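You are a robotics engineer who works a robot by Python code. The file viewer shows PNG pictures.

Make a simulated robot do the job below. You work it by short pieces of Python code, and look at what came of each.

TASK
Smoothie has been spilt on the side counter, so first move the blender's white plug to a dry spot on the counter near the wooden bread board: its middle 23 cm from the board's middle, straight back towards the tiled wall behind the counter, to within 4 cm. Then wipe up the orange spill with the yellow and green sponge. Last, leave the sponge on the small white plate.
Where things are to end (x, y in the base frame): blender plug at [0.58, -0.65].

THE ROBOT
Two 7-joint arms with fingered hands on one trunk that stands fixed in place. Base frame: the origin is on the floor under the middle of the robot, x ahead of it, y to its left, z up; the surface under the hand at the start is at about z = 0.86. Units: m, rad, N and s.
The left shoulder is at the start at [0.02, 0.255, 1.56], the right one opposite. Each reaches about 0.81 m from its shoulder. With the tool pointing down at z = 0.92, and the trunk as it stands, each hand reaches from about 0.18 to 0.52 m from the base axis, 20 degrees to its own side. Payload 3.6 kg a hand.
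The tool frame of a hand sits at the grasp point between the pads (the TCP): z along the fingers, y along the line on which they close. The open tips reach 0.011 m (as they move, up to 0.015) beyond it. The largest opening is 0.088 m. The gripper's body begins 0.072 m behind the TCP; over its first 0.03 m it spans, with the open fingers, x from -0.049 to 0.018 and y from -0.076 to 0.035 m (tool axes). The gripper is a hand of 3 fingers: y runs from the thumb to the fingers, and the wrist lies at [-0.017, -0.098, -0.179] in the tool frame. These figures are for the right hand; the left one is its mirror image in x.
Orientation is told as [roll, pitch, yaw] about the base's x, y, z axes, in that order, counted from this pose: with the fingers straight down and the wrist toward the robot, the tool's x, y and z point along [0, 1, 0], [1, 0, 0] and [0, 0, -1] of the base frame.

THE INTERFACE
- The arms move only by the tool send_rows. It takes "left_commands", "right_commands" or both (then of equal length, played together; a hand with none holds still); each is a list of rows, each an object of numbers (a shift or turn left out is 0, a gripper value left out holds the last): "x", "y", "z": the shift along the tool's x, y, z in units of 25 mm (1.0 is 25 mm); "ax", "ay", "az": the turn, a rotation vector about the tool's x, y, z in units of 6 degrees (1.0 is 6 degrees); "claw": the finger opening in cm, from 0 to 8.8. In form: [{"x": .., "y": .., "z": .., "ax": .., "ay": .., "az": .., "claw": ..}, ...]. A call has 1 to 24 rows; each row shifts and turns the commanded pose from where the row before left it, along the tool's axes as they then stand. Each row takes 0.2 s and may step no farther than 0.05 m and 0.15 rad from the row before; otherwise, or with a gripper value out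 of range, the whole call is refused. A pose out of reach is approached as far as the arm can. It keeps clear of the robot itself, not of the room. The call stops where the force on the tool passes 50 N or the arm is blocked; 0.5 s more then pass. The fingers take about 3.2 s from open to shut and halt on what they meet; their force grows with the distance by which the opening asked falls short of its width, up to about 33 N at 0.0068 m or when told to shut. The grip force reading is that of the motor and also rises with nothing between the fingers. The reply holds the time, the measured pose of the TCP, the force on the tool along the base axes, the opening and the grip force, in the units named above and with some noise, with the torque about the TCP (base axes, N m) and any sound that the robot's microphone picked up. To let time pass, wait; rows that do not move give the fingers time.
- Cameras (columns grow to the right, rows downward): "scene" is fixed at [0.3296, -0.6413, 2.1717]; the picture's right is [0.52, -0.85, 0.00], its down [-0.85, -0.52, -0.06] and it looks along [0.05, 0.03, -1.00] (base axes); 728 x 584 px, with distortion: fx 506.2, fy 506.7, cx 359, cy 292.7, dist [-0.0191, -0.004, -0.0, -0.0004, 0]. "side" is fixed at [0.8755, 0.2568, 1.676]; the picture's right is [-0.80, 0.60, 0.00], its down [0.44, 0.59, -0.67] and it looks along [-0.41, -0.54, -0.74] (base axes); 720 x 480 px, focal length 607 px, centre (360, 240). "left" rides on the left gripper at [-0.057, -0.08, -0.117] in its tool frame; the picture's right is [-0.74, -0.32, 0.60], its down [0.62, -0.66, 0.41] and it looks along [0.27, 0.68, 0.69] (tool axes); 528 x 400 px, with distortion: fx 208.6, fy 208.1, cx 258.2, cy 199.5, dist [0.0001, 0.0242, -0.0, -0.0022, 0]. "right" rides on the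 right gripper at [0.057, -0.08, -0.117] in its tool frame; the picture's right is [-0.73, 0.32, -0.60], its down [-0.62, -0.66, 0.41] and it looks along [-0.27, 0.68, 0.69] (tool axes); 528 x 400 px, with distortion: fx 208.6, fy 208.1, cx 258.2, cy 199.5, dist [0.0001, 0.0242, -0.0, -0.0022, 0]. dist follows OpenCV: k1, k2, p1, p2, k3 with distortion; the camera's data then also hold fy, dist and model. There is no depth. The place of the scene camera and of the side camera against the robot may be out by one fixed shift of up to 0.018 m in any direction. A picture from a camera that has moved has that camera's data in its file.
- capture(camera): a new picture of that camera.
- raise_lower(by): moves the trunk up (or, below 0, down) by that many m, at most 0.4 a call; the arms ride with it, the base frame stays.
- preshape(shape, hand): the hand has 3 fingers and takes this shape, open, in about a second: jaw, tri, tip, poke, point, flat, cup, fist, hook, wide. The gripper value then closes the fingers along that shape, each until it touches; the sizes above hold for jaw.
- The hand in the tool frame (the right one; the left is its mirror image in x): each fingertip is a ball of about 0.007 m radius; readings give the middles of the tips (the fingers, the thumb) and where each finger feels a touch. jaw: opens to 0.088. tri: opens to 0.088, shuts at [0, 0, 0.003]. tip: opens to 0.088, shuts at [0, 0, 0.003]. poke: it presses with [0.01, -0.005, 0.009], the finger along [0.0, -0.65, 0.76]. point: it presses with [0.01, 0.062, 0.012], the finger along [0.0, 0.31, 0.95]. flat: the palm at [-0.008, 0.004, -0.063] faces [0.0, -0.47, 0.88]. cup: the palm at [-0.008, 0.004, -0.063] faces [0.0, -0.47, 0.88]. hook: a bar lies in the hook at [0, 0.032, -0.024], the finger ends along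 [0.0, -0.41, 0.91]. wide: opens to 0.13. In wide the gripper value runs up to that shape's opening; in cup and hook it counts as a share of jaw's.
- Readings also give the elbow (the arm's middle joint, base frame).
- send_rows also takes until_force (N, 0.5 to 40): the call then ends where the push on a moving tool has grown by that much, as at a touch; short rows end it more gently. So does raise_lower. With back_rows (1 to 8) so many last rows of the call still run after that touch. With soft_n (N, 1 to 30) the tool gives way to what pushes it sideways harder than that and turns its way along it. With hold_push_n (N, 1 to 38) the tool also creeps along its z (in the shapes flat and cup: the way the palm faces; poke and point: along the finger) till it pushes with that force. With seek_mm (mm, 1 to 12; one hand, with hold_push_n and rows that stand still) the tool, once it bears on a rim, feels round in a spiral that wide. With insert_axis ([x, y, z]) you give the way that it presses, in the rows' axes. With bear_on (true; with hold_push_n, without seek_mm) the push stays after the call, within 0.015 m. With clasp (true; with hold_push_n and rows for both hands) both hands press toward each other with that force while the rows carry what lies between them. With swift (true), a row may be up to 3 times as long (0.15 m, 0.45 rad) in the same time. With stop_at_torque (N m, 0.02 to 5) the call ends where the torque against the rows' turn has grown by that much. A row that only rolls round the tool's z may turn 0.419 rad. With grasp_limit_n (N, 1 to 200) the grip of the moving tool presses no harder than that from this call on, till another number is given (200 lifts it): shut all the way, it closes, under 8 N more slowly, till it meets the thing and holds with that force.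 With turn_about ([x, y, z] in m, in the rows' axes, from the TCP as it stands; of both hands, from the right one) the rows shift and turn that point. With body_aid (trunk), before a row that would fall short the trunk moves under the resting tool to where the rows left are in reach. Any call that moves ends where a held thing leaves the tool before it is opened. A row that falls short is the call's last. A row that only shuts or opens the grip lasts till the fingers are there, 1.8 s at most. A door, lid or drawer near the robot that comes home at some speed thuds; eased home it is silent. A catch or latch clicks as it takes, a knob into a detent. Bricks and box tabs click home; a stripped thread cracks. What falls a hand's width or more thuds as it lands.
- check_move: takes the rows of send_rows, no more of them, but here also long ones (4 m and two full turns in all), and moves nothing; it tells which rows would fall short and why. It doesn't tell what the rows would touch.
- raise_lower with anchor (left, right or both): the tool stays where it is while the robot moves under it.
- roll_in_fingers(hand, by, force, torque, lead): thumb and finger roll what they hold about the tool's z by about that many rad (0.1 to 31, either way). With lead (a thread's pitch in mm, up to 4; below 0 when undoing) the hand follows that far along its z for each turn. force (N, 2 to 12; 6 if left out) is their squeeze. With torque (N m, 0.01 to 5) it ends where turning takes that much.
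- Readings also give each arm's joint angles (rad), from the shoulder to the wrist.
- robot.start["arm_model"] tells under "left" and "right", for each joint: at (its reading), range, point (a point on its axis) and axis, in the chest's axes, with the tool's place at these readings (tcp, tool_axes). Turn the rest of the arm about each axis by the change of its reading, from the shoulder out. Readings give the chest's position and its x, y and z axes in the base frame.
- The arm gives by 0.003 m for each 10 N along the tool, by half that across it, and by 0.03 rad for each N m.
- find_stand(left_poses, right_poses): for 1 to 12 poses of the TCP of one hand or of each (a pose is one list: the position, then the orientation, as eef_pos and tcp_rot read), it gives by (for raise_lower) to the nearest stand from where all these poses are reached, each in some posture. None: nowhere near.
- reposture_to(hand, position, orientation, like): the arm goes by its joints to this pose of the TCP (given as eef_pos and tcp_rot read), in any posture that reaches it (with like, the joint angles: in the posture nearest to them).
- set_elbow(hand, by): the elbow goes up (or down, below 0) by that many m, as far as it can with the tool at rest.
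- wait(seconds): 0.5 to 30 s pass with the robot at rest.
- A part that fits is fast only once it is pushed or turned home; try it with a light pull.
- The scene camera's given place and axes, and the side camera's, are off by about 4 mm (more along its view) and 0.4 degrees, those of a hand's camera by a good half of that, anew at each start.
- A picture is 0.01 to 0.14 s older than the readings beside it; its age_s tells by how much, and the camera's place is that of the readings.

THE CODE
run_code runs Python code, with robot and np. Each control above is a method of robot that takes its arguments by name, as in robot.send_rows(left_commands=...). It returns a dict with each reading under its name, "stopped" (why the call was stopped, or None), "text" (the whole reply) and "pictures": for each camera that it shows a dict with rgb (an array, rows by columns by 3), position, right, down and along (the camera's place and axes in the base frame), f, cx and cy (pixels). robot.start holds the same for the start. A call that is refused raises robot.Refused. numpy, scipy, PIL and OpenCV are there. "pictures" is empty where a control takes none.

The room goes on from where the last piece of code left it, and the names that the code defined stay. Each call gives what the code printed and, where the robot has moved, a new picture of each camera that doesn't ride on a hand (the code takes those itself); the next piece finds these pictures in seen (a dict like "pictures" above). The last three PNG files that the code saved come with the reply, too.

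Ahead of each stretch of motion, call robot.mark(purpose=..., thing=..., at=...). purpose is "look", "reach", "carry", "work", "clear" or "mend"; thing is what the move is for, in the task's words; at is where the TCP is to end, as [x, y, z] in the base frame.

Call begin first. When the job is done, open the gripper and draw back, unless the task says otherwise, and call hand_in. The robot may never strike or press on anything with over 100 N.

Request:
begin()

```text
The code runs in /workdir/runs/start0.
time_s: 0.0
left_eef_pos: [0.2846, -0.0416, 1.1103]
left_tcp_rot: [0.002, 0.003, -0.001]
left_ft_force: [-0.7, 0.4, -1.3]
left_wrist_torque: [0.01, 0.01, 0.01]
left_width: 0.0879
left_gripper_force: 0.1
left_shape: jaw
left_fingertips: [[-0.0103, 0.052, 0.0028], [0.0098, 0.0508, 0.0028], [0.0004, -0.0505, 0.0006]]
left_joint angles: [0.387, 0.113, -1.414, 1.785, -0.237, -1.63, 1.396]
left_elbow: [0.1436, 0.263, 1.2707]
right_eef_pos: [0.3114, -0.3268, 1.0924]
right_tcp_rot: [0.001, 0.002, 0.001]
right_ft_force: [0.3, -0.1, -0.1]
right_wrist_torque: [0.01, 0.01, 0.03]
right_width: 0.0875
right_gripper_force: 0.0
right_shape: jaw
right_fingertips: [[0.0096, 0.0511, 0.0032], [-0.0097, 0.0509, 0.0035], [0.0005, -0.0517, 0.0006]]
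right_joint angles: [-0.347, 0.862, -0.339, 2.07, 0.148, -0.871, 0.808]
right_elbow: [-0.0254, -0.4848, 1.355]
trunk travel left (down, up): [-0.702, 0.056]
chest position: [0.0009, -0.0018, 1.5612]
chest axes: [[1.0, 0.0, -0.0021], [0.0, 1.0, 0.0011], [0.0021, -0.0011, 1.0]]
at 0 s; pictures: scene, side
```

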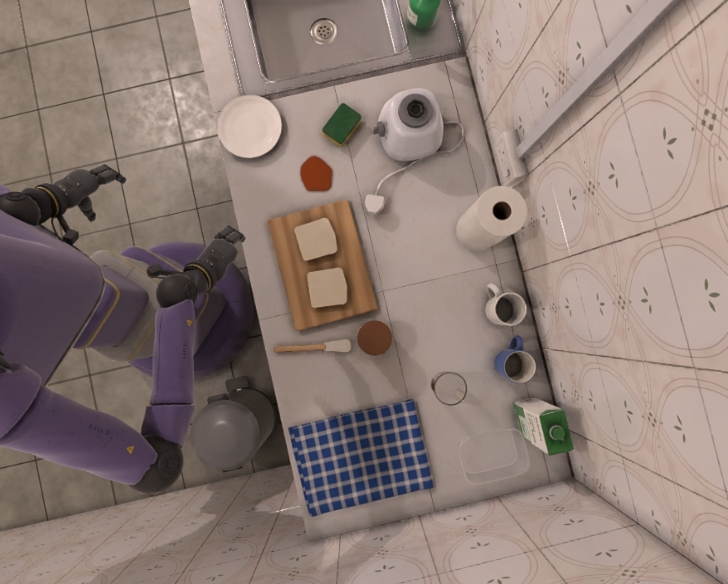

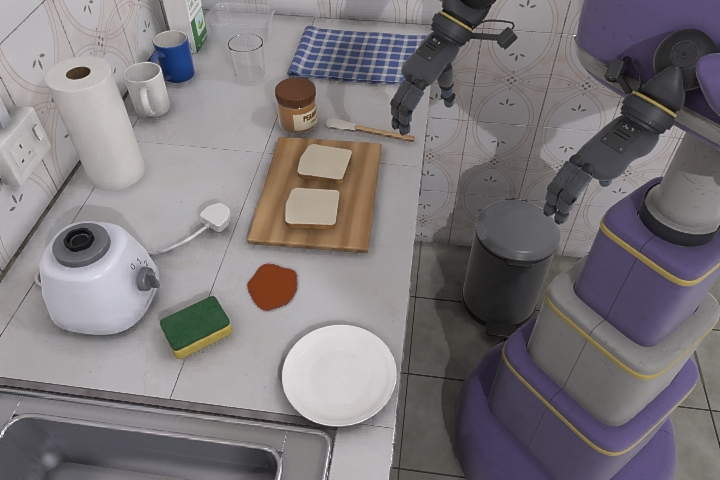

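```python
import cv2, json
from PIL import Image
S=robot.start
print({k:(v if k not in('pictures','text') else '..') for k,v in S.items()})
for n,p in S['pictures'].items():
    print(n,{k:(v if k!='rgb' else v.shape) for k,v in p.items()})
def crop(p,box,sc,name):
    im=Image.fromarray(p['rgb']).crop(box); im=im.resize((im.width*sc,im.height*sc),Image.BICUBIC); im.save(name)
crop(S['pictures']['scene'],(205,70,485,350),4,'a.png')
crop(S['pictures']['side'],(20,120,420,440),3,'b.png')
```

```text
{'stopped': None, 'text': '..', 'time_s': 0.0, 'left_eef_pos': [0.2846, -0.0416, 1.1103], 'left_tcp_rot': [0.002, 0.003, -0.001], 'left_ft_force': [-0.7, 0.4, -1.3], 'left_wrist_torque': [0.01, 0.01, 0.01], 'left_width': 0.0879, 'left_gripper_force': 0.1, 'left_shape': 'jaw', 'left_fingertips': [[-0.0103, 0.052, 0.0028], [0.0098, 0.0508, 0.0028], [0.0004, -0.0505, 0.0006]], 'left_joint angles': [0.387, 0.113, -1.414, 1.785, -0.237, -1.63, 1.396], 'left_elbow': [0.1436, 0.263, 1.2707], 'right_eef_pos': [0.3114, -0.3268, 1.0924], 'right_tcp_rot': [0.001, 0.002, 0.001], 'right_ft_force': [0.3, -0.1, -0.1], 'right_wrist_torque': [0.01, 0.01, 0.03], 'right_width': 0.0875, 'right_gripper_force': 0.0, 'right_shape': 'jaw', 'right_fingertips': [[0.0096, 0.0511, 0.0032], [-0.0097, 0.0509, 0.0035], [0.0005, -0.0517, 0.0006]], 'right_joint angles': [-0.347, 0.862, -0.339, 2.07, 0.148, -0.871, 0.808], 'right_elbow': [-0.0254, -0.4848, 1.355], 'trunk travel left (down, up)': [-0.702, 0.056], 'chest position': [0.0009, -0.0018, 1.5612], 'chest axes': [[1.0, 0.0, -0.0021], [0.0, 1.0, 0.0011], [0.0021, -0.0011, 1.0]], 'pictures': '..', 'arm_model': {'left': {'at': [0.38816, 0.1138, -1.41407, 1.78547, -0.23806, -1.63066, 1.39591], 'range': [[-1.15192, 2.96706], [-0.40143, 2.56563], [-2.56563,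 2.56563], [0.03491, 2.51327], [-2.86234, 2.86234], [-2.00713, 2.00713], [-3.00197, 3.00197]], 'point': [[0.018, 0.1883, 0.0006], [0.018, 0.2563, 0.0005], [0.0534, 0.2668, -0.0855], [0.1412, 0.2628, -0.2875], [0.1625, 0.1693, -0.2999], [0.1826, -0.0232, -0.2698], [0.2158, -0.0232, -0.3136]], 'axis': [[0.0, -1.0, 0.0011], [0.9251, 0.0004, 0.3797], [-0.3773, -0.1125, 0.9192], [-0.907, -0.1556, -0.3913], [-0.1024, 0.9828, -0.1535], [-0.7851, -0.1746, -0.5942], [-0.6036, 0.0008, 0.7973]], 'slides': [False, False, False, False, False, False, False], 'tcp': [0.2808, -0.0401, -0.4485], 'tool_axes': [[0.0001, 1.0, -0.001], [1.0, -0.0001, 0.0022], [0.0022, -0.001, -1.0]]}, 'right': {'at': [-0.34715, 0.86167, -0.33807, 2.06996, 0.14818, -0.8704, 0.80826], 'range': [[-1.15192, 2.96706], [-0.40143, 2.56563], [-2.56563, 2.56563], [0.03491, 2.51327], [-2.86234, 2.86234], [-2.00713, 2.00713], [-3.00197, 3.00197]], 'point': [[0.018, -0.1849, 0.001], [0.018, -0.2529, 0.0011], [-0.0026, -0.324, -0.0562], [-0.0274, -0.4836, -0.206], [0.0528, -0.4491, -0.2475], [0.2114, -0.3409, -0.2859], [0.2446, -0.3409, -0.3298]], 'axis': [[0.0, -1.0, 0.0011], [-0.9408, 0.0004, 0.339], [-0.2207, -0.7596, -0.6118], [0.5547, -0.6137, 0.5619], [0.81, 0.5527, -0.196], [0.5767, -0.6902, 0.4371], [0.6034, -0.0008, -0.7975]], 'slides': [False, False, False, False, False, False, False], 'tcp': [0.3096, -0.3243, -0.4647], 'tool_axes': [[-0.0001, 1.0, -0.0011], [1.0, 0.0001, 0.0019], [0.0019, -0.0011, -1.0]]}}}
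scene {'position': array([ 0.3296, -0.6413,  2.1717]), 'right': array([ 0.5244, -0.8515,  0.    ]), 'down': array([-0.8497, -0.5233, -0.0642]), 'along': array([ 0.0546,  0.0336, -0.9979]), 'f': 506.2, 'cx': 359.0, 'cy': 292.7, 'fy': 506.7, 'dist': array([-0.0191, -0.004 , -0.    , -0.0004,  0.    ]), 'model': 'radial', 'age_s': 0.085, 'rgb': (584, 728, 3)}
right {'position': array([ 0.2313, -0.2699,  1.2088]), 'right': array([ 0.3189, -0.7365,  0.5965]), 'down': array([-0.6654, -0.6221, -0.4125]), 'along': array([ 0.675 , -0.2655, -0.6884]), 'f': 208.6, 'cx': 258.2, 'cy': 199.5, 'fy': 208.1, 'dist': array([ 0.0001,  0.0242, -0.    , -0.0022,  0.    ]), 'model': 'radial', 'age_s': 0.102, 'rgb': (400, 528, 3)}
left {'position': array([ 0.2028, -0.0996,  1.2265]), 'right': array([-0.3205, -0.7327, -0.6003]), 'down': array([-0.665 ,  0.6254, -0.4082]), 'along': array([ 0.6746,  0.2683, -0.6877]), 'f': 208.6, 'cx': 258.2, 'cy': 199.5, 'fy': 208.1, 'dist': array([ 0.0001,  0.0242, -0.    , -0.0022,  0.    ]), 'model': 'radial', 'age_s': 0.096, 'rgb': (400, 528, 3)}
side {'position': array([0.8755, 0.2568, 1.676 ]), 'right': array([-0.799 ,  0.6013,  0.    ]), 'down': array([ 0.4444,  0.5906, -0.6735]), 'along': array([-0.405 , -0.5382, -0.7392]), 'f': 607.2, 'cx': 360.0, 'cy': 240.0, 'age_s': 0.096, 'rgb': (480, 720, 3)}
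at 0 s; pictures: a.png, b.png
```

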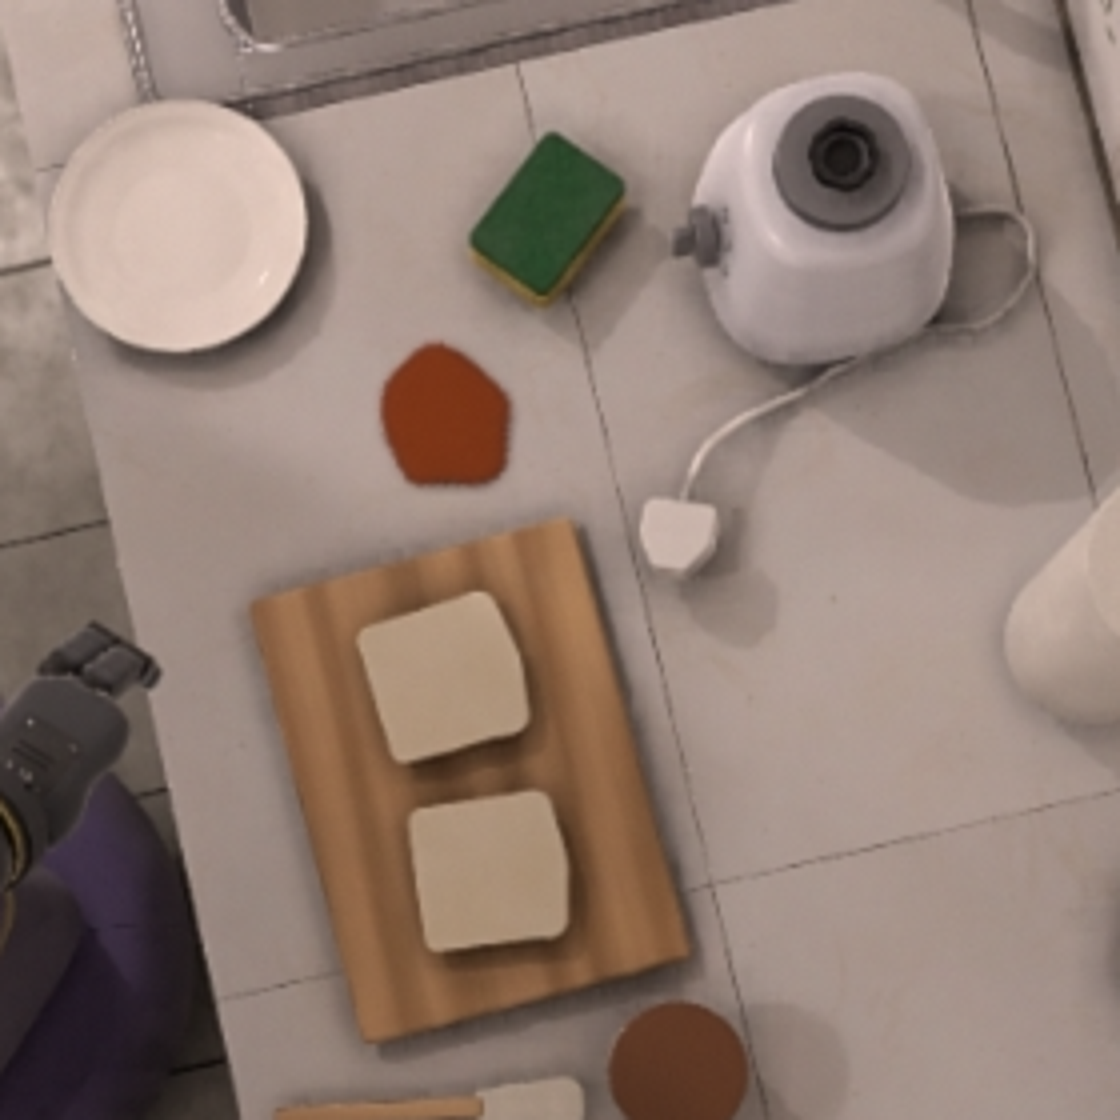

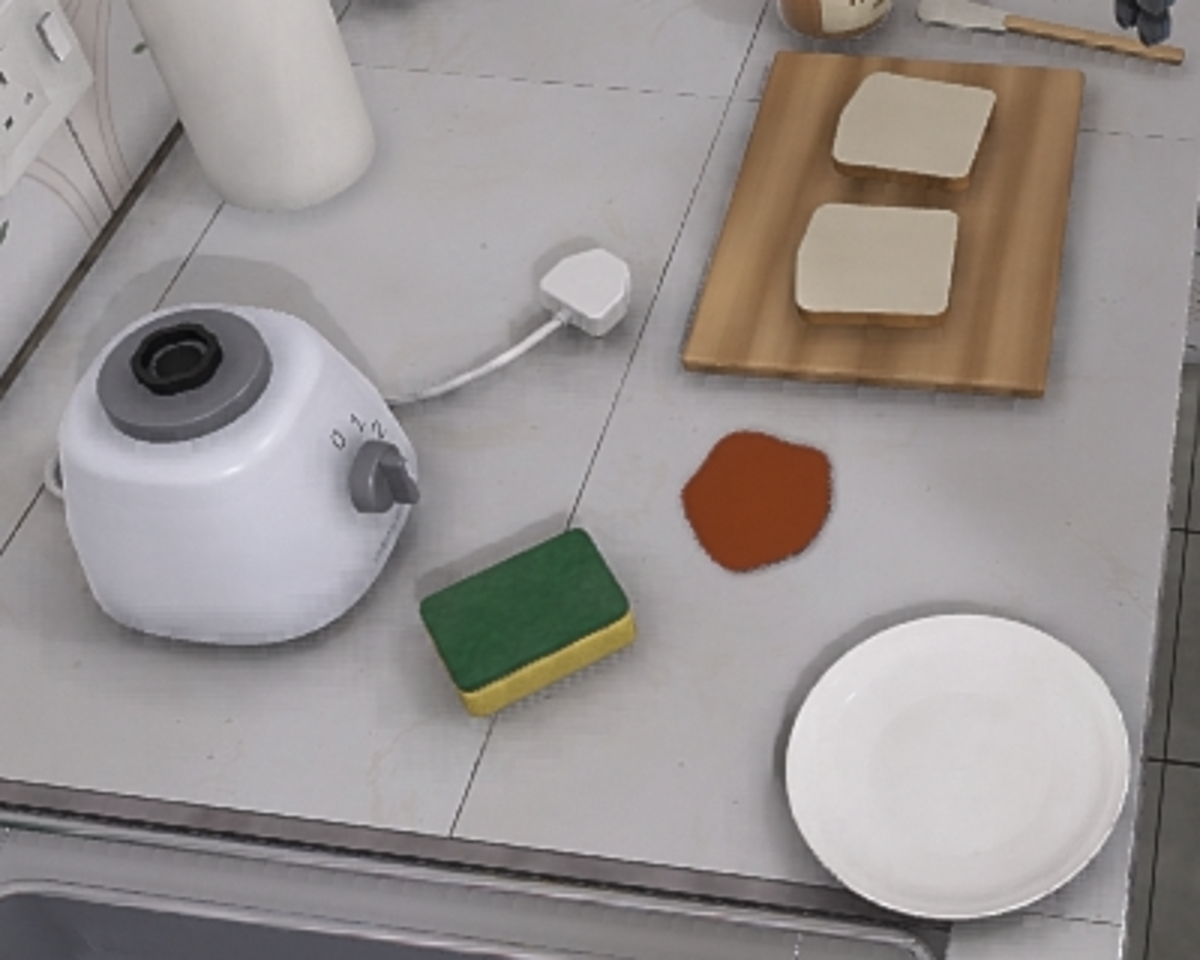

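```python
from scipy.spatial.transform import Rotation as Rot, Slerp
np.set_printoptions(precision=4,suppress=True,linewidth=160)
def Kof(p): return np.array([[p['f'],0,p['cx']],[0,p.get('fy',p['f']),p['cy']],[0,0,1.]])
def Dof(p): return np.array(p.get('dist',np.zeros(5)),float)
def Rof(p): return np.array([p['right'],p['down'],p['along']]).T
def ray(p,uv):
    n=cv2.undistortPoints(np.array([[uv]],float),Kof(p),Dof(p))[0,0]
    d=Rof(p)@np.array([n[0],n[1],1.]); return np.array(p['position']),d/np.linalg.norm(d)
def onz(p,uv,z):
    o,d=ray(p,uv); return o+d*(z-o[2])/d[2]
def proj(p,X):
    X=np.atleast_2d(X); c=(X-p['position'])@Rof(p)
    return cv2.projectPoints(c.astype(float),np.zeros(3),np.zeros(3),Kof(p),Dof(p))[0][:,0]
def tri(*obs):
    A=np.zeros((3,3));b=np.zeros(3);rs=[ray(p,uv) for p,uv in obs]
    for o,d in rs:
        M=np.eye(3)-np.outer(d,d);A+=M;b+=M@o
    X=np.linalg.solve(A,b)
    return X,[round(float(np.linalg.norm(np.cross(X-o,d))),4) for o,d in rs]
P0=S['pictures'];sc=P0['scene'];sd=P0['side']
A=lambda u,v:((u+.5)/4-.5+205,(v+.5)/4-.5+70)
B=lambda u,v:((u+.5)/3-.5+20,(v+.5)/3-.5+120)
pairs={'board1':((571,518),(683,360)),'board2':((251,604),(1044,390)),'board3':((366,1042),(1084,71)),'board4':((690,955),(777,53)),
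'sp1':((552,127),(463,695)),'sp2':((629,186),(417,603)),'sp3':((541,298),(580,525)),'sp4':((467,240),(633,610)),
'plug':((678,533),(586,282)),'spill':((446,418),(758,498)),'plate':((179,226),(958,765)),'seam':((518,63),(452,836)),'seamx':((713,885),(732,98)),'blend':((843,153),(177,355))}
for k,(a,b) in pairs.items():
    print(k,*tri((sc,A(*a)),(sd,B(*b))),onz(sc,A(*a),.86),onz(sd,B(*b),.86))
crop(P0['right'],(0,0,528,400),2,'a.png');crop(P0['left'],(0,0,528,400),2,'b.png')
```

```text
board1 [ 0.5946 -0.4457  0.8757] [0.003, 0.003] [ 0.5951 -0.4419  0.86  ] [ 0.5917 -0.4612  0.86  ]
board2 [ 0.4374 -0.2987  0.8749] [0.0026, 0.0026] [ 0.4365 -0.2933  0.86  ] [ 0.4315 -0.3103  0.86  ]
board3 [ 0.2376 -0.5132  0.8787] [0.0031, 0.0031] [ 0.2337 -0.5095  0.86  ] [ 0.2255 -0.5327  0.86  ]
board4 [ 0.3944 -0.6604  0.8758] [0.0043, 0.0043] [ 0.3914 -0.6585  0.86  ] [ 0.3886 -0.6809  0.86  ]
sp1 [ 0.803  -0.3008  0.8919] [0.001, 0.001] [ 0.8138 -0.2919  0.86  ] [ 0.801  -0.3241  0.86  ]
sp2 [ 0.7968 -0.3648  0.8926] [0.0025, 0.0025] [ 0.8062 -0.3569  0.86  ] [ 0.7957 -0.3922  0.86  ]
sp3 [ 0.7044 -0.3567  0.8948] [0.0042, 0.0042] [ 0.7106 -0.3472  0.86  ] [ 0.7005 -0.3865  0.86  ]
sp4 [ 0.7101 -0.2941  0.8927] [0.0016, 0.0016] [ 0.7183 -0.2846  0.86  ] [ 0.7046 -0.318   0.86  ]
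plug [ 0.6176 -0.5129  0.9013] [0.0037, 0.0037] [ 0.6235 -0.5071  0.86  ] [ 0.6072 -0.5562  0.86  ]
spill [ 0.6101 -0.3386  0.8642] [0.0024, 0.0024] [ 0.6088 -0.3365  0.86  ] [ 0.6108 -0.343   0.86  ]
plate [ 0.6237 -0.1254  0.88  ] [0.0024, 0.0024] [ 0.6262 -0.1162  0.86  ] [ 0.6195 -0.1363  0.86  ]
seam [ 0.8393 -0.2507  0.8633] [0.0012, 0.0012] [ 0.8394 -0.2493  0.86  ] [ 0.8402 -0.2534  0.86  ]
seamx [ 0.4404 -0.649   0.8654] [0.0033, 0.0033] [ 0.4379 -0.6475  0.86  ] [ 0.4403 -0.657   0.86  ]
blend [ 0.8401 -0.4866  1.0051] [0.0027, 0.0027] [ 0.9005 -0.4665  0.86  ] [ 0.8353 -0.6497  0.86  ]
at 0 s; pictures: a.png, b.png
```

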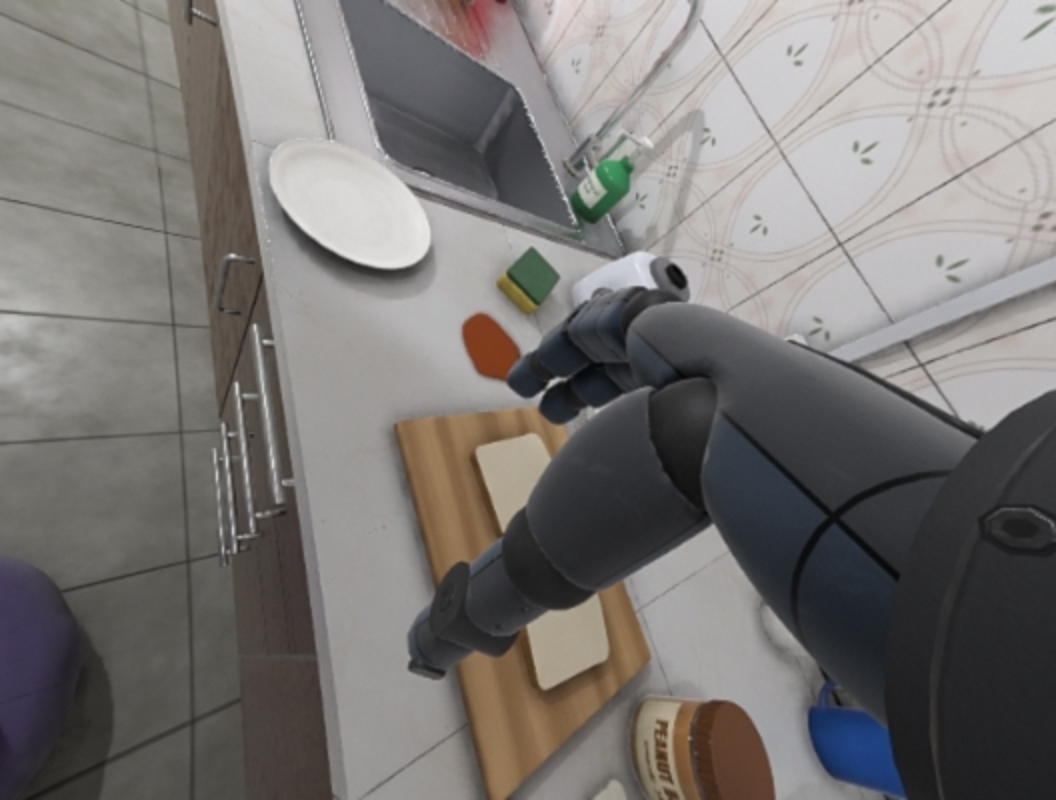

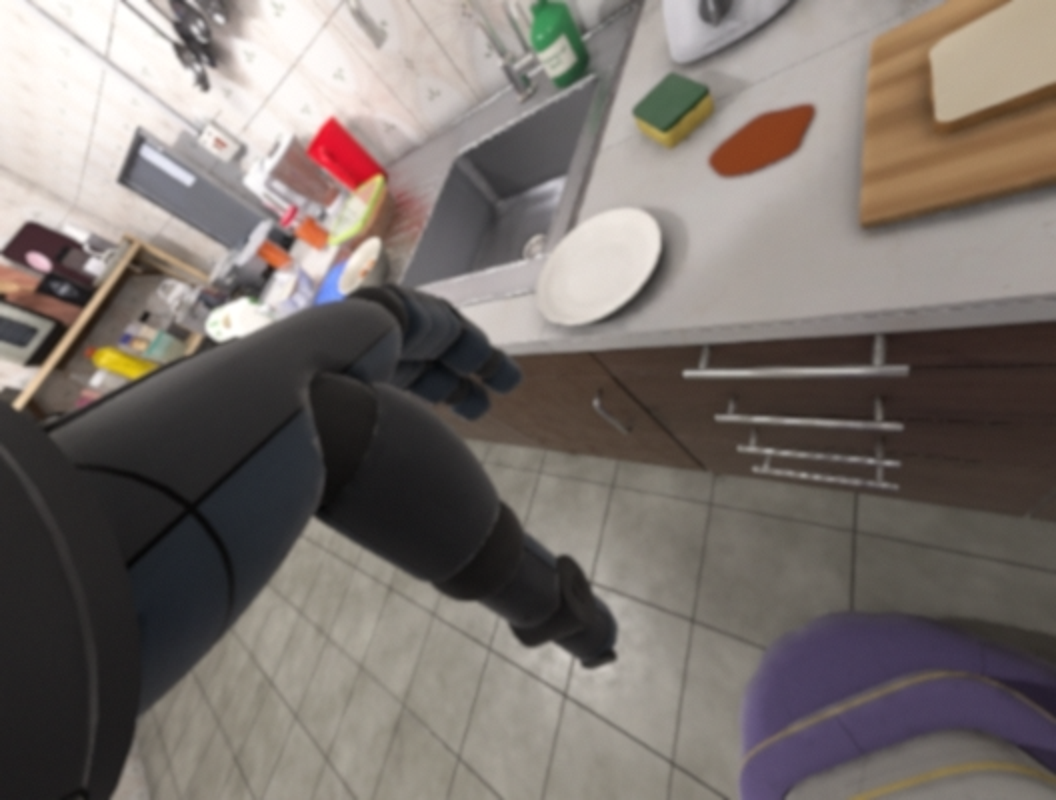

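```python
rc=P0['right'];lc=P0['left']
H=lambda u,v:((u+.5)/2-.5,(v+.5)/2-.5)
hp={'board2':((395,423),(861,220)),'board4':((650,657),None),'sp1':((531,245),None),'sp2':((561,277),(671,70)),'sp3':((538,306),(711,88)),'sp4':((504,273),(667,132)),'plate':((350,204),(599,266))}
for k,(r,l) in hp.items():
    a,b=pairs[k];X,_=tri((sc,A(*a)),(sd,B(*b)))
    print(k,X,'R',onz(rc,H(*r),X[2])-X,proj(rc,X)[0]-H(*r), 'L',None if l is None else (onz(lc,H(*l),X[2])-X,proj(lc,X)[0]-H(*l)))
crop(sc,(350,175,400,225),16,'a.png')
crop(sd,(180,190,245,245),14,'b.png')
crop(rc,(220,110,330,230),8,'c.png')
```

```text
board2 [ 0.4374 -0.2987  0.8749] R [-0.0008 -0.0036  0.    ] [-1.3455 -1.5243] L (array([ 0.0093, -0.0094,  0.    ]), array([-0.7399,  6.4488]))
board4 [ 0.3944 -0.6604  0.8758] R [-0.0008 -0.0005  0.    ] [-0.1084 -0.5621] L None
sp1 [ 0.803  -0.3008  0.8919] R [ 0.0023 -0.0059  0.    ] [-1.6568 -1.1129] L None
sp2 [ 0.7968 -0.3648  0.8926] R [ 0.0024 -0.0057  0.    ] [-1.514  -0.9677] L (array([ 0.0174, -0.0126,  0.    ]), array([-0.3013,  5.0506]))
sp3 [ 0.7044 -0.3567  0.8948] R [-0.0062 -0.0037  0.    ] [-0.3046 -2.1374] L (array([ 0.0082, -0.0093,  0.    ]), array([-1.2577,  3.9617]))
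sp4 [ 0.7101 -0.2941  0.8927] R [-0.0071 -0.0051  0.    ] [-0.4796 -2.6082] L (array([ 0.0045, -0.0105,  0.    ]), array([-2.5457,  3.8901]))
plate [ 0.6237 -0.1254  0.88  ] R [-0.0067 -0.0019  0.    ] [ 1.1309 -1.7243] L (array([ 0.0025, -0.0136,  0.    ]), array([-3.8665,  4.3422]))
at 0 s; pictures: a.png, b.png, c.png
```

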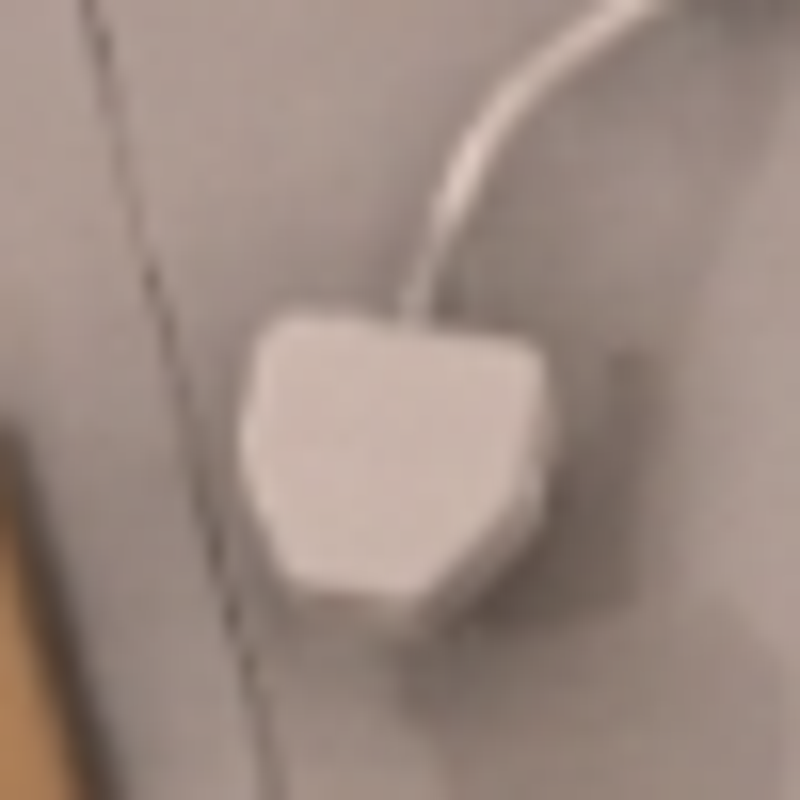

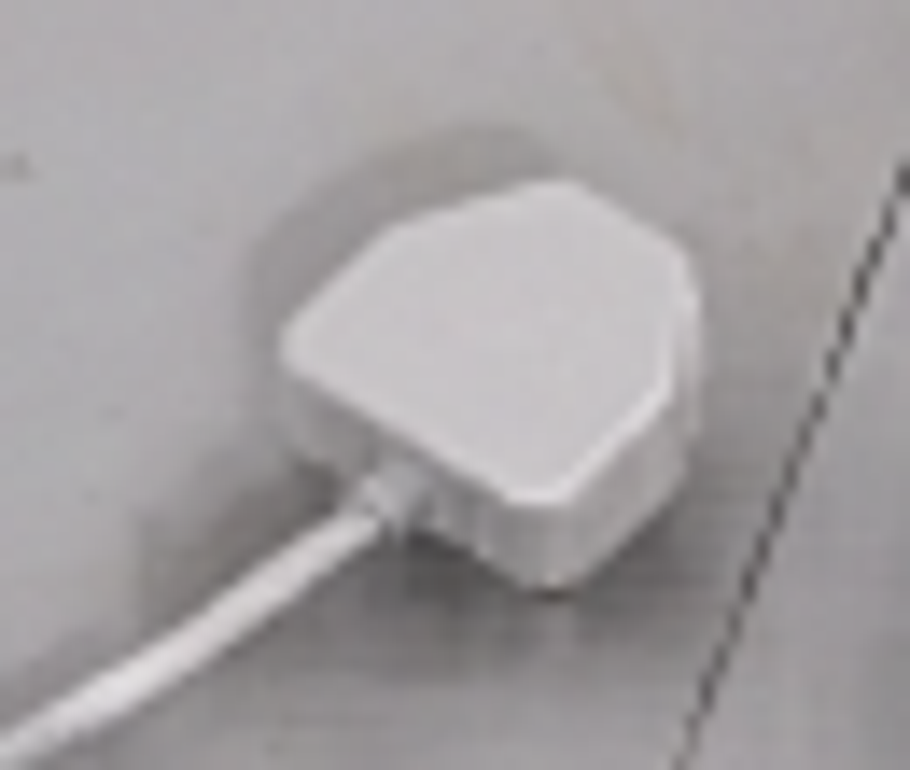

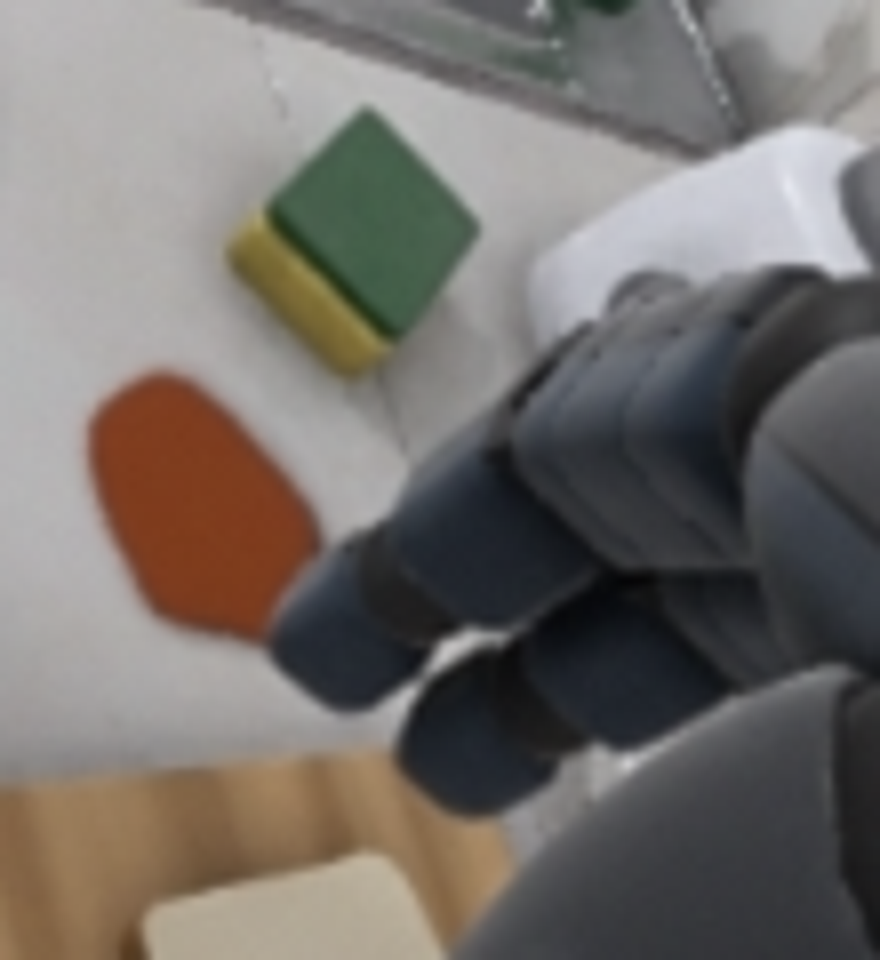

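```python
A2=lambda u,v:((u+.5)/16-.5+350,(v+.5)/16-.5+175)
B2=lambda u,v:((u+.5)/14-.5+180,(v+.5)/14-.5+190)
pp=[((265,308),(540,515)),((548,345),(270,350)),((525,485),(390,232)),((418,600),(560,176)),((285,582),(688,258)),((238,440),(668,392))]
PL=[]
for a,b in pp:
    X,e=tri((sc,A2(*a)),(sd,B2(*b)));PL.append(X);print(X,e,onz(sc,A2(*a),.902),onz(sd,B2(*b),.902))
PL=np.array(PL);print(PL.mean(0))
v=PL[1]-PL[0];print(np.linalg.norm(v),np.degrees(np.arctan2(v[1],v[0])))
v=PL[2]-PL[5];print(np.linalg.norm(v),np.degrees(np.arctan2(v[1],v[0])))
print('cable',[onz(sc,A(*a),.87)[:2] for a in [(686,495),(705,445),(750,412),(800,392),(850,362),(930,328),(990,322),(1030,275),(1020,220),(955,215)]])
print('knob',tri((sc,A(675,243)),(sd,B(412,485))))
print('blender base',[onz(sc,A(*a),.875)[:2] for a in [(700,270),(725,325),(770,362),(830,362),(915,335),(948,270)]])
print('blender base side',[onz(sd,B(*a),.875)[:2] for a in [(410,520),(370,590),(290,640),(190,640),(105,610)]])
print('towel',onz(sc,(483,226),.86),tri((sc,(502,210)),(sd,(78,73))))
print('jar',tri((sc,(374.5,337.5)),(sd,(295,89))))
import inspect
for name,poses in {'plug':[[.62,-.515,.89,0,0,np.radians(-65)],[.58,-.65,.89,0,0,np.radians(-65)]],
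 'sponge-90':[[.755,-.335,.88,0,0,np.radians(-95)]],'sponge0':[[.755,-.335,.88,0,0,np.radians(-5)]],
 'plate-90':[[.62,-.13,.89,0,0,np.radians(-95)]],'plate-45':[[.62,-.13,.89,0,0,np.radians(-45)]],'spill':[[.61,-.34,.88,0,0,np.radians(-95)]]}.items():
    for h in('right','left'):
        try: print(name,h,robot.find_stand(**{h+'_poses':[[float(x) for x in p] for p in poses]})['text'])
        except Exception as e: print(name,h,e)
```

```text
[ 0.6275 -0.483   0.8996] [0.0039, 0.0039] [ 0.6234 -0.4817  0.902 ] [ 0.6314 -0.483   0.902 ]
[ 0.6438 -0.5247  0.9053] [0.0029, 0.0029] [ 0.6419 -0.5232  0.902 ] [ 0.6452 -0.5299  0.902 ]
[ 0.6221 -0.5334  0.9068] [0.0028, 0.0028] [ 0.6207 -0.5318  0.902 ] [ 0.6229 -0.54    0.902 ]
[ 0.5986 -0.5291  0.9065] [0.0039, 0.0039] [ 0.596 -0.527  0.902] [ 0.6003 -0.5361  0.902 ]
[ 0.591  -0.5094  0.9027] [0.0042, 0.0042] [ 0.5874 -0.5075  0.902 ] [ 0.5943 -0.5125  0.902 ]
[ 0.6057 -0.4905  0.9022] [0.003, 0.003] [ 0.6029 -0.4892  0.902 ] [ 0.6081 -0.4925  0.902 ]
[ 0.6148 -0.5117  0.9039]
0.0451060294806119 -68.60706579252495
0.04616415476591183 -68.95933465747734
cable [array([ 0.6454, -0.4994]), array([ 0.6803, -0.4926]), array([ 0.7145, -0.5062]), array([ 0.7431, -0.5272]), array([ 0.7776, -0.5447]), array([ 0.8248, -0.5777]), array([ 0.849 , -0.6092]), array([ 0.8902, -0.6155]), array([ 0.9187, -0.5908]), array([ 0.899 , -0.5525])]
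knob (array([ 0.7701, -0.415 ,  0.9201]), [0.0021, 0.0021])
blender base [array([ 0.7769, -0.4295]), array([ 0.754 , -0.4627]), array([ 0.7483, -0.5006]), array([ 0.769, -0.534]), array([ 0.8137, -0.572 ]), array([ 0.8625, -0.568 ])]
blender base side [array([ 0.7769, -0.4341]), array([ 0.8137, -0.4032]), array([ 0.86  , -0.3984]), array([ 0.9017, -0.4298]), array([ 0.9309, -0.4754])]
towel [ 0.7211 -0.7823  0.86  ] (array([ 0.7077, -0.7761,  1.0902]), [0.0034, 0.0034])
jar (array([ 0.3275, -0.6904,  0.9519]), [0.0039, 0.0039])
plug right by: -0.6
plug left by: None
sponge-90 right by: None
sponge-90 left by: None
sponge0 right by: -0.7
sponge0 left by: None
plate-90 right by: -0.7
plate-90 left by: None
plate-45 right by: -0.5
plate-45 left by: -0.6
spill right by: -0.6
spill left by: None
at 0 s; pictures: scene, side
```

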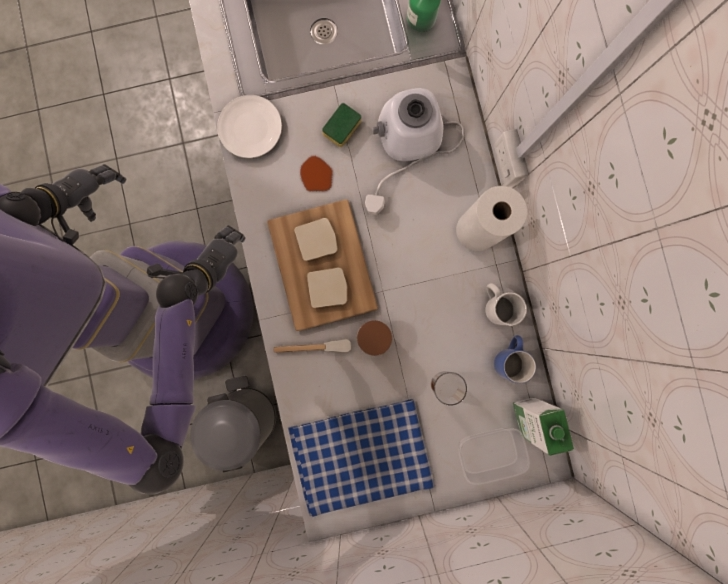

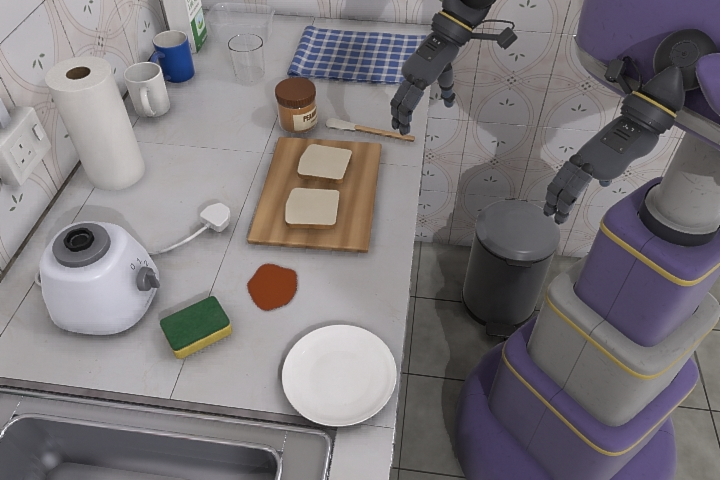

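```python
R0=np.array([[0,1,0],[1,0,0],[0,0,-1.]]).T
def Rrpy(r): return Rot.from_euler('xyz',r).as_matrix()@R0
def rpy(R): return Rot.from_matrix(R@R0.T).as_euler('xyz')
def Rtool(yaw,ty=0,tx=0):
    # yaw about base z, then lean about the closing line (tool y), then about tool x; degrees
    return Rot.from_euler('z',yaw,degrees=True).as_matrix()@R0@Rot.from_euler('y',ty,degrees=True).as_matrix()@Rot.from_euler('x',tx,degrees=True).as_matrix()
M=S['arm_model']['right']
def fk(q,cp,cR=np.eye(3),M=M):
    R=np.eye(3);t=np.zeros(3);pts=[]
    for i in range(7):
        p=np.array(M['point'][i]);a=np.array(M['axis'][i]);a=a/np.linalg.norm(a)
        pts.append(R@p+t)
        Ri=Rot.from_rotvec(a*(q[i]-M['at'][i])).as_matrix()
        t=R@(p-Ri@p)+t;R=R@Ri
    return cp+cR@(R@np.array(M['tcp'])+t),cR@R@np.array(M['tool_axes']).T,np.array([cp+cR@p for p in pts])
cp0=np.array(S['chest position']);q0=np.array(S['right_joint angles'])
print(fk(q0,cp0,np.array(S['chest axes']).T))
for e in (0.035,.2,.3,.5,.7,1):
    q=q0.copy();q[3]=e;pts=fk(q,cp0)[2];print(e,np.linalg.norm(pts[5]-pts[1]))
def pose(p,R): return [float(x) for x in list(p)+list(rpy(R))]
def stand(*ps): 
    r=robot.find_stand(right_poses=[pose(*p) for p in ps]); return r['text']
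for x in (.5,.55,.6,.63,.66,.68,.70,.72,.74,.76,.78,.8):
    print(x,stand(([x,-.24,.88],Rtool(0))))
print(Rtool(-95,25)@np.array([-.017,-.098,-.179]))
for ty in (0,10,20,30,40):
    print(ty,'plug',stand(([.62,-.515,.89],Rtool(-69,ty))),'tgt',[stand(([.585,-.648,.89],Rtool(y,ty))) for y in(-69,-55)],'sponge',stand(([.755,-.335,.88],Rtool(-95,ty))))
```

```text
(array([ 0.3093, -0.3255,  1.0953]), array([[-0.0008,  1.    , -0.001 ],
       [ 1.    ,  0.0008, -0.0007],
       [-0.0007, -0.001 , -1.    ]]), array([[ 0.0189, -0.1867,  1.562 ],
       [ 0.0189, -0.2547,  1.562 ],
       [-0.0018, -0.3258,  1.5047],
       [-0.0269, -0.4852,  1.3548],
       [ 0.0532, -0.4506,  1.3131],
       [ 0.2116, -0.3423,  1.2744],
       [ 0.2447, -0.3422,  1.2304]]))
0.035 0.6008529458994584
0.2 0.6027602227916369
0.3 0.601923445610883
0.5 0.5957494153680156
0.7 0.5836326813824959
1 0.5545972768408958
0.5 by: -0.2
0.55 by: -0.3
0.6 by: -0.4
0.63 by: -0.4
0.66 by: -0.5
0.68 by: -0.5
0.7 by: -0.6
0.72 by: -0.6
0.74 by: -0.7
0.76 by: -0.7
0.78 by: -0.7
0.8 by: -0.7
[-0.0822  0.1056  0.155 ]
0 plug by: -0.6 tgt ['by: -0.6', 'by: -0.6'] sponge by: None
10 plug by: -0.5 tgt ['by: -0.6', 'by: -0.6'] sponge by: -0.7
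20 plug by: -0.5 tgt ['by: -0.6', 'by: -0.6'] sponge by: -0.7
30 plug by: -0.4 tgt ['by: -0.5', 'by: -0.6'] sponge by: -0.7
40 plug by: -0.4 tgt ['by: -0.5', 'by: -0.6'] sponge by: -0.7
at 0 s; pictures: scene, side
```

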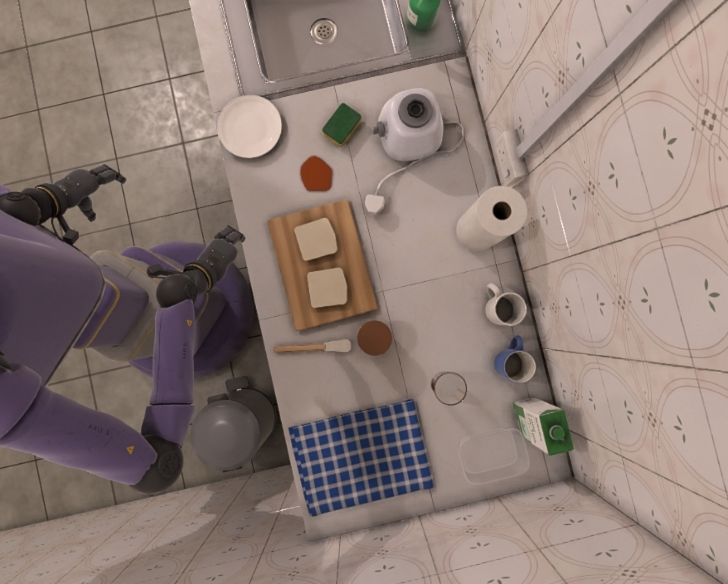

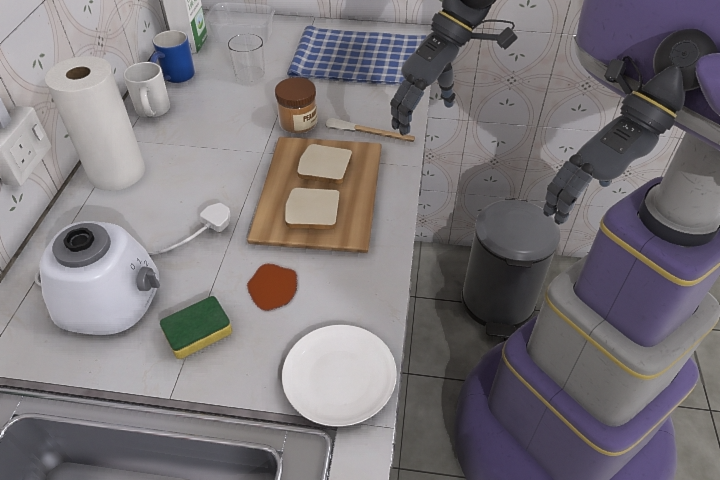

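```python
import time
def by(p,R):
    r=robot.find_stand(right_poses=[pose(p,R)]); b=r.get('by'); return -9 if b is None else b
t0=time.time();res={}
for z in (.6,.75,.9):
    cache={}
    def f(x):
        x=round(x,4)
        if x not in cache: cache[x]=by([x,-.238,z],Rtool(0))
        return cache[x]
    for b in (-.3,-.4,-.5,-.6,-.7):
        lo,hi=.3,.94
        if f(lo)<b-.01: continue
        for _ in range(6):
            m=(lo+hi)/2
            if f(m)>=b-.01: lo=m
            else: hi=m
        res[(b,z)]=(lo+hi)/2
        if time.time()-t0>100:break
    print(z,time.time()-t0)
    if time.time()-t0>100:break
for k in sorted(res):print(k,res[k])
```

```text
0.6 1.6363227367401123
0.75 3.8033242225646973
0.9 5.736494779586792
(-0.7, 0.6) 0.865
(-0.7, 0.75) 0.865
(-0.7, 0.9) 0.8250000000000001
(-0.6, 0.6) 0.705
(-0.6, 0.75) 0.735
(-0.6, 0.9) 0.715
(-0.5, 0.6) 0.6050000000000001
(-0.5, 0.75) 0.6749999999999999
(-0.5, 0.9) 0.6849999999999999
(-0.4, 0.6) 0.475
(-0.4, 0.75) 0.5950000000000001
(-0.4, 0.9) 0.6449999999999999
(-0.3, 0.75) 0.505
(-0.3, 0.9) 0.5950000000000001
at 0 s; pictures: scene, side
```

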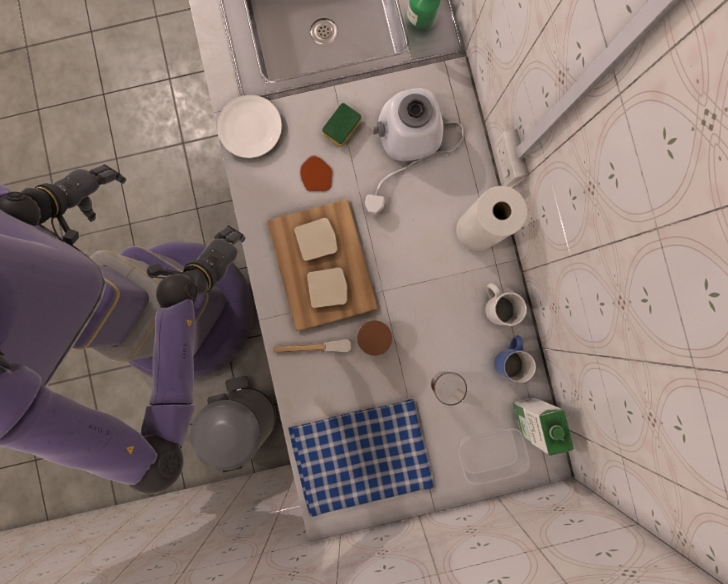

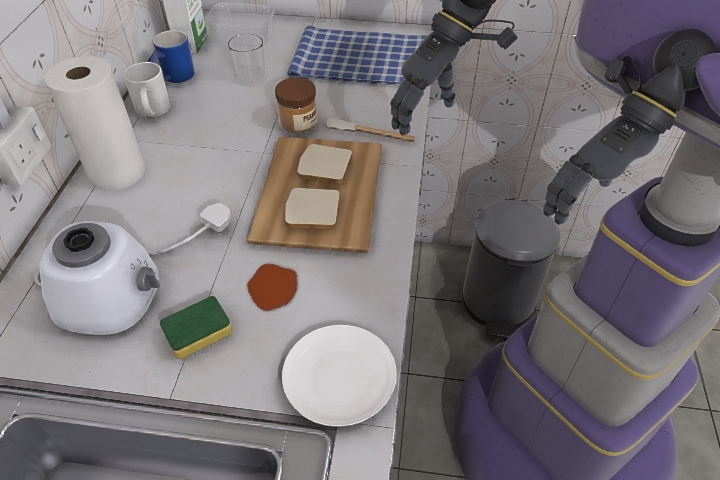

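```python
from scipy.optimize import least_squares
W=np.array([-.017,-.098,-.179])
for b in (0,-.1,-.2,-.3,-.4,-.5,-.6,-.7):
    cz=1.561+b;pts=[]
    for ang in (-60,-50,-40,-30,-20,-10,0):
        d=np.array([np.cos(np.radians(ang)),0,np.sin(np.radians(ang))]);c=np.array([.02,-.255,cz])
        R=Rtool(0);g=lambda s:by(c+d*s-R@W,R)
        lo,hi=.45,.85
        if g(lo)<b-.01: continue
        for _ in range(8):
            m=(lo+hi)/2
            if g(m)>=b-.01: lo=m
            else: hi=m
        pts.append((c+d*lo)[[0,2]])
    pts=np.array(pts)
    s=least_squares(lambda v:np.linalg.norm(pts-v[:2],axis=1)-v[2],[0,cz,.6])
    print(b,s.x,np.abs(s.fun).max().round(4),np.linalg.norm(pts-[.02,cz],axis=1))
```

```text
0 [-0.7965  2.2077  1.5164] 0.0277 [0.4875 0.4875 0.4875 0.4875 0.4875 0.4875 0.5719]
-0.1 [-0.7474  2.0781  1.4607] 0.0279 [0.4875 0.4875 0.4891 0.4891 0.4891 0.4891 0.5734]
-0.2 [-0.1305  1.4906  0.6871] 0.0134 [0.4922 0.4922 0.4937 0.4953 0.4953 0.4953 0.5328]
-0.3 [0.0412 1.261  0.4898] 0.0004 [0.5    0.5031 0.5062 0.5078 0.5094 0.5109 0.5109]
-0.4 [0.0643 1.1612 0.4919] 0.0005 [0.5125 0.5188 0.525  0.5297 0.5328 0.5359 0.5359]
-0.5 [0.1023 1.058  0.4893] 0.0005 [0.5281 0.5406 0.5516 0.5609 0.5672 0.5703 0.5719]
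-0.6 [0.1502 0.9534 0.4858] 0.0005 [0.5453 0.5656 0.5844 0.5984 0.6094 0.6156 0.6156]
-0.7 [0.1993 0.8518 0.5725] 0.0007 [0.65   0.6797 0.7047 0.7266 0.7422 0.75   0.7516]
at 0 s; pictures: scene, side
```

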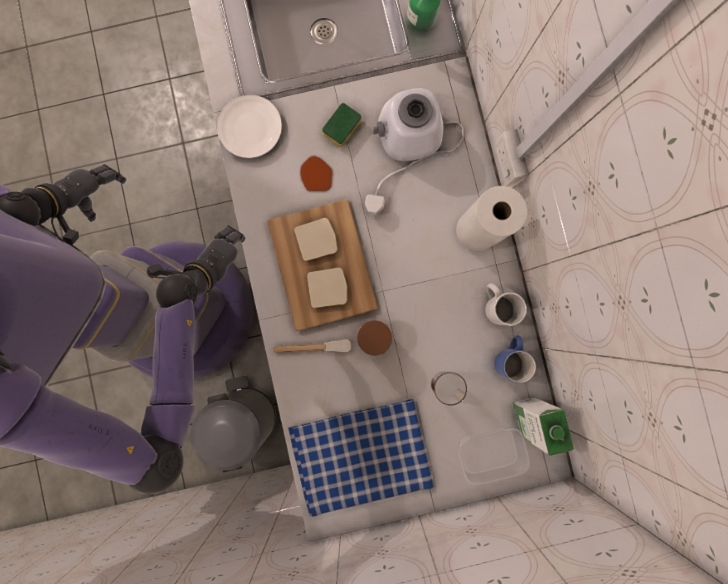

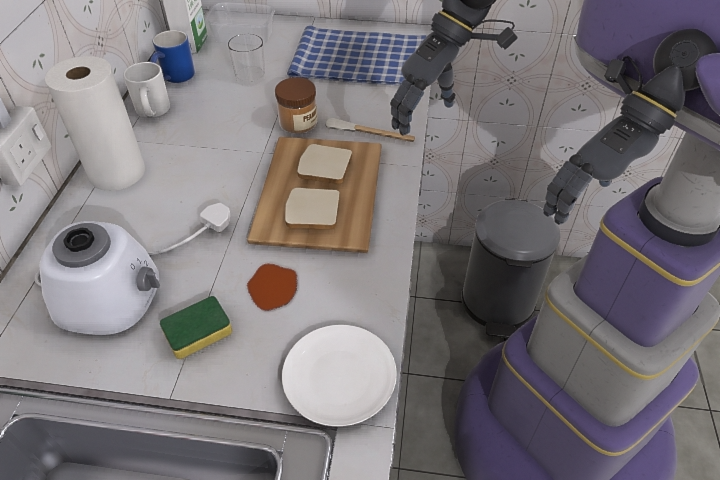

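```python
last=S
def cur(): return np.array(last['right_eef_pos']),Rrpy(last['right_tcp_rot'])
def show(r):
    global last; last=r
    print('t',r['time_s'],'stop',r['stopped'])
    for k in ('right_eef_pos','right_tcp_rot','right_ft_force','right_wrist_torque','right_width','right_gripper_force','right_fingertips','right_joint angles','right_elbow','chest position','left_eef_pos'):
        print(' ',k,r.get(k))
    for k in r:
        if k not in S: print(' *',k,r[k])
def torows(ps,Rs,p,R,claws=None):
    rows=[]
    for i,(p1,R1) in enumerate(zip(ps,Rs)):
        d=R.T@(p1-p)/.025;w=Rot.from_matrix(R.T@R1).as_rotvec()/np.radians(6)
        row=dict(zip(('x','y','z','ax','ay','az'),[round(float(v),5) for v in (*d,*w)]))
        if claws is not None and claws[i] is not None: row['claw']=round(float(claws[i]),3)
        rows.append(row);p,R=p1,R1
    return rows
def bez(C,s):
    C=[np.array(c,float) for c in C]
    while len(C)>1: C=[a*(1-s)+b*s for a,b in zip(C[:-1],C[1:])]
    return C[0]
def path(ctrl,R1=None,n=12,claw=None,start=None):
    p,R=start or cur();R1=R if R1 is None else R1
    sl=Slerp([0,1],Rot.from_matrix([R,R1]));ss=(1-np.cos(np.pi*np.arange(1,n+1)/n))/2
    return torows([bez([p]+list(ctrl),s) for s in ss],[sl(min(s,1)).as_matrix() for s in ss],p,R,None if claw is None else [claw]*n)
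rows=path([[.50,-.44,1.05]],Rtool(-55),n=13,claw=7.6)
c=robot.check_move(right_commands=rows);print({k:v for k,v in c.items() if k!='pictures'})
crop(sd,(370,0,530,150),6,'a.png');crop(sd,(530,40,720,240),5,'b.png')
```

```text
{'stopped': None, 'text': 'every row is in reach\nright fingertips at the last pose, as now bent (base frame): [[0.537, -0.475, 1.049], [0.521, -0.486, 1.049], [0.47, -0.397, 1.051]]', 'every row is in reach': '', 'right fingertips at the last pose, as now bent (base frame)': [[0.537, -0.475, 1.049], [0.521, -0.486, 1.049], [0.47, -0.397, 1.051]]}
at 0 s; pictures: scene, side, a.png, b.png
```

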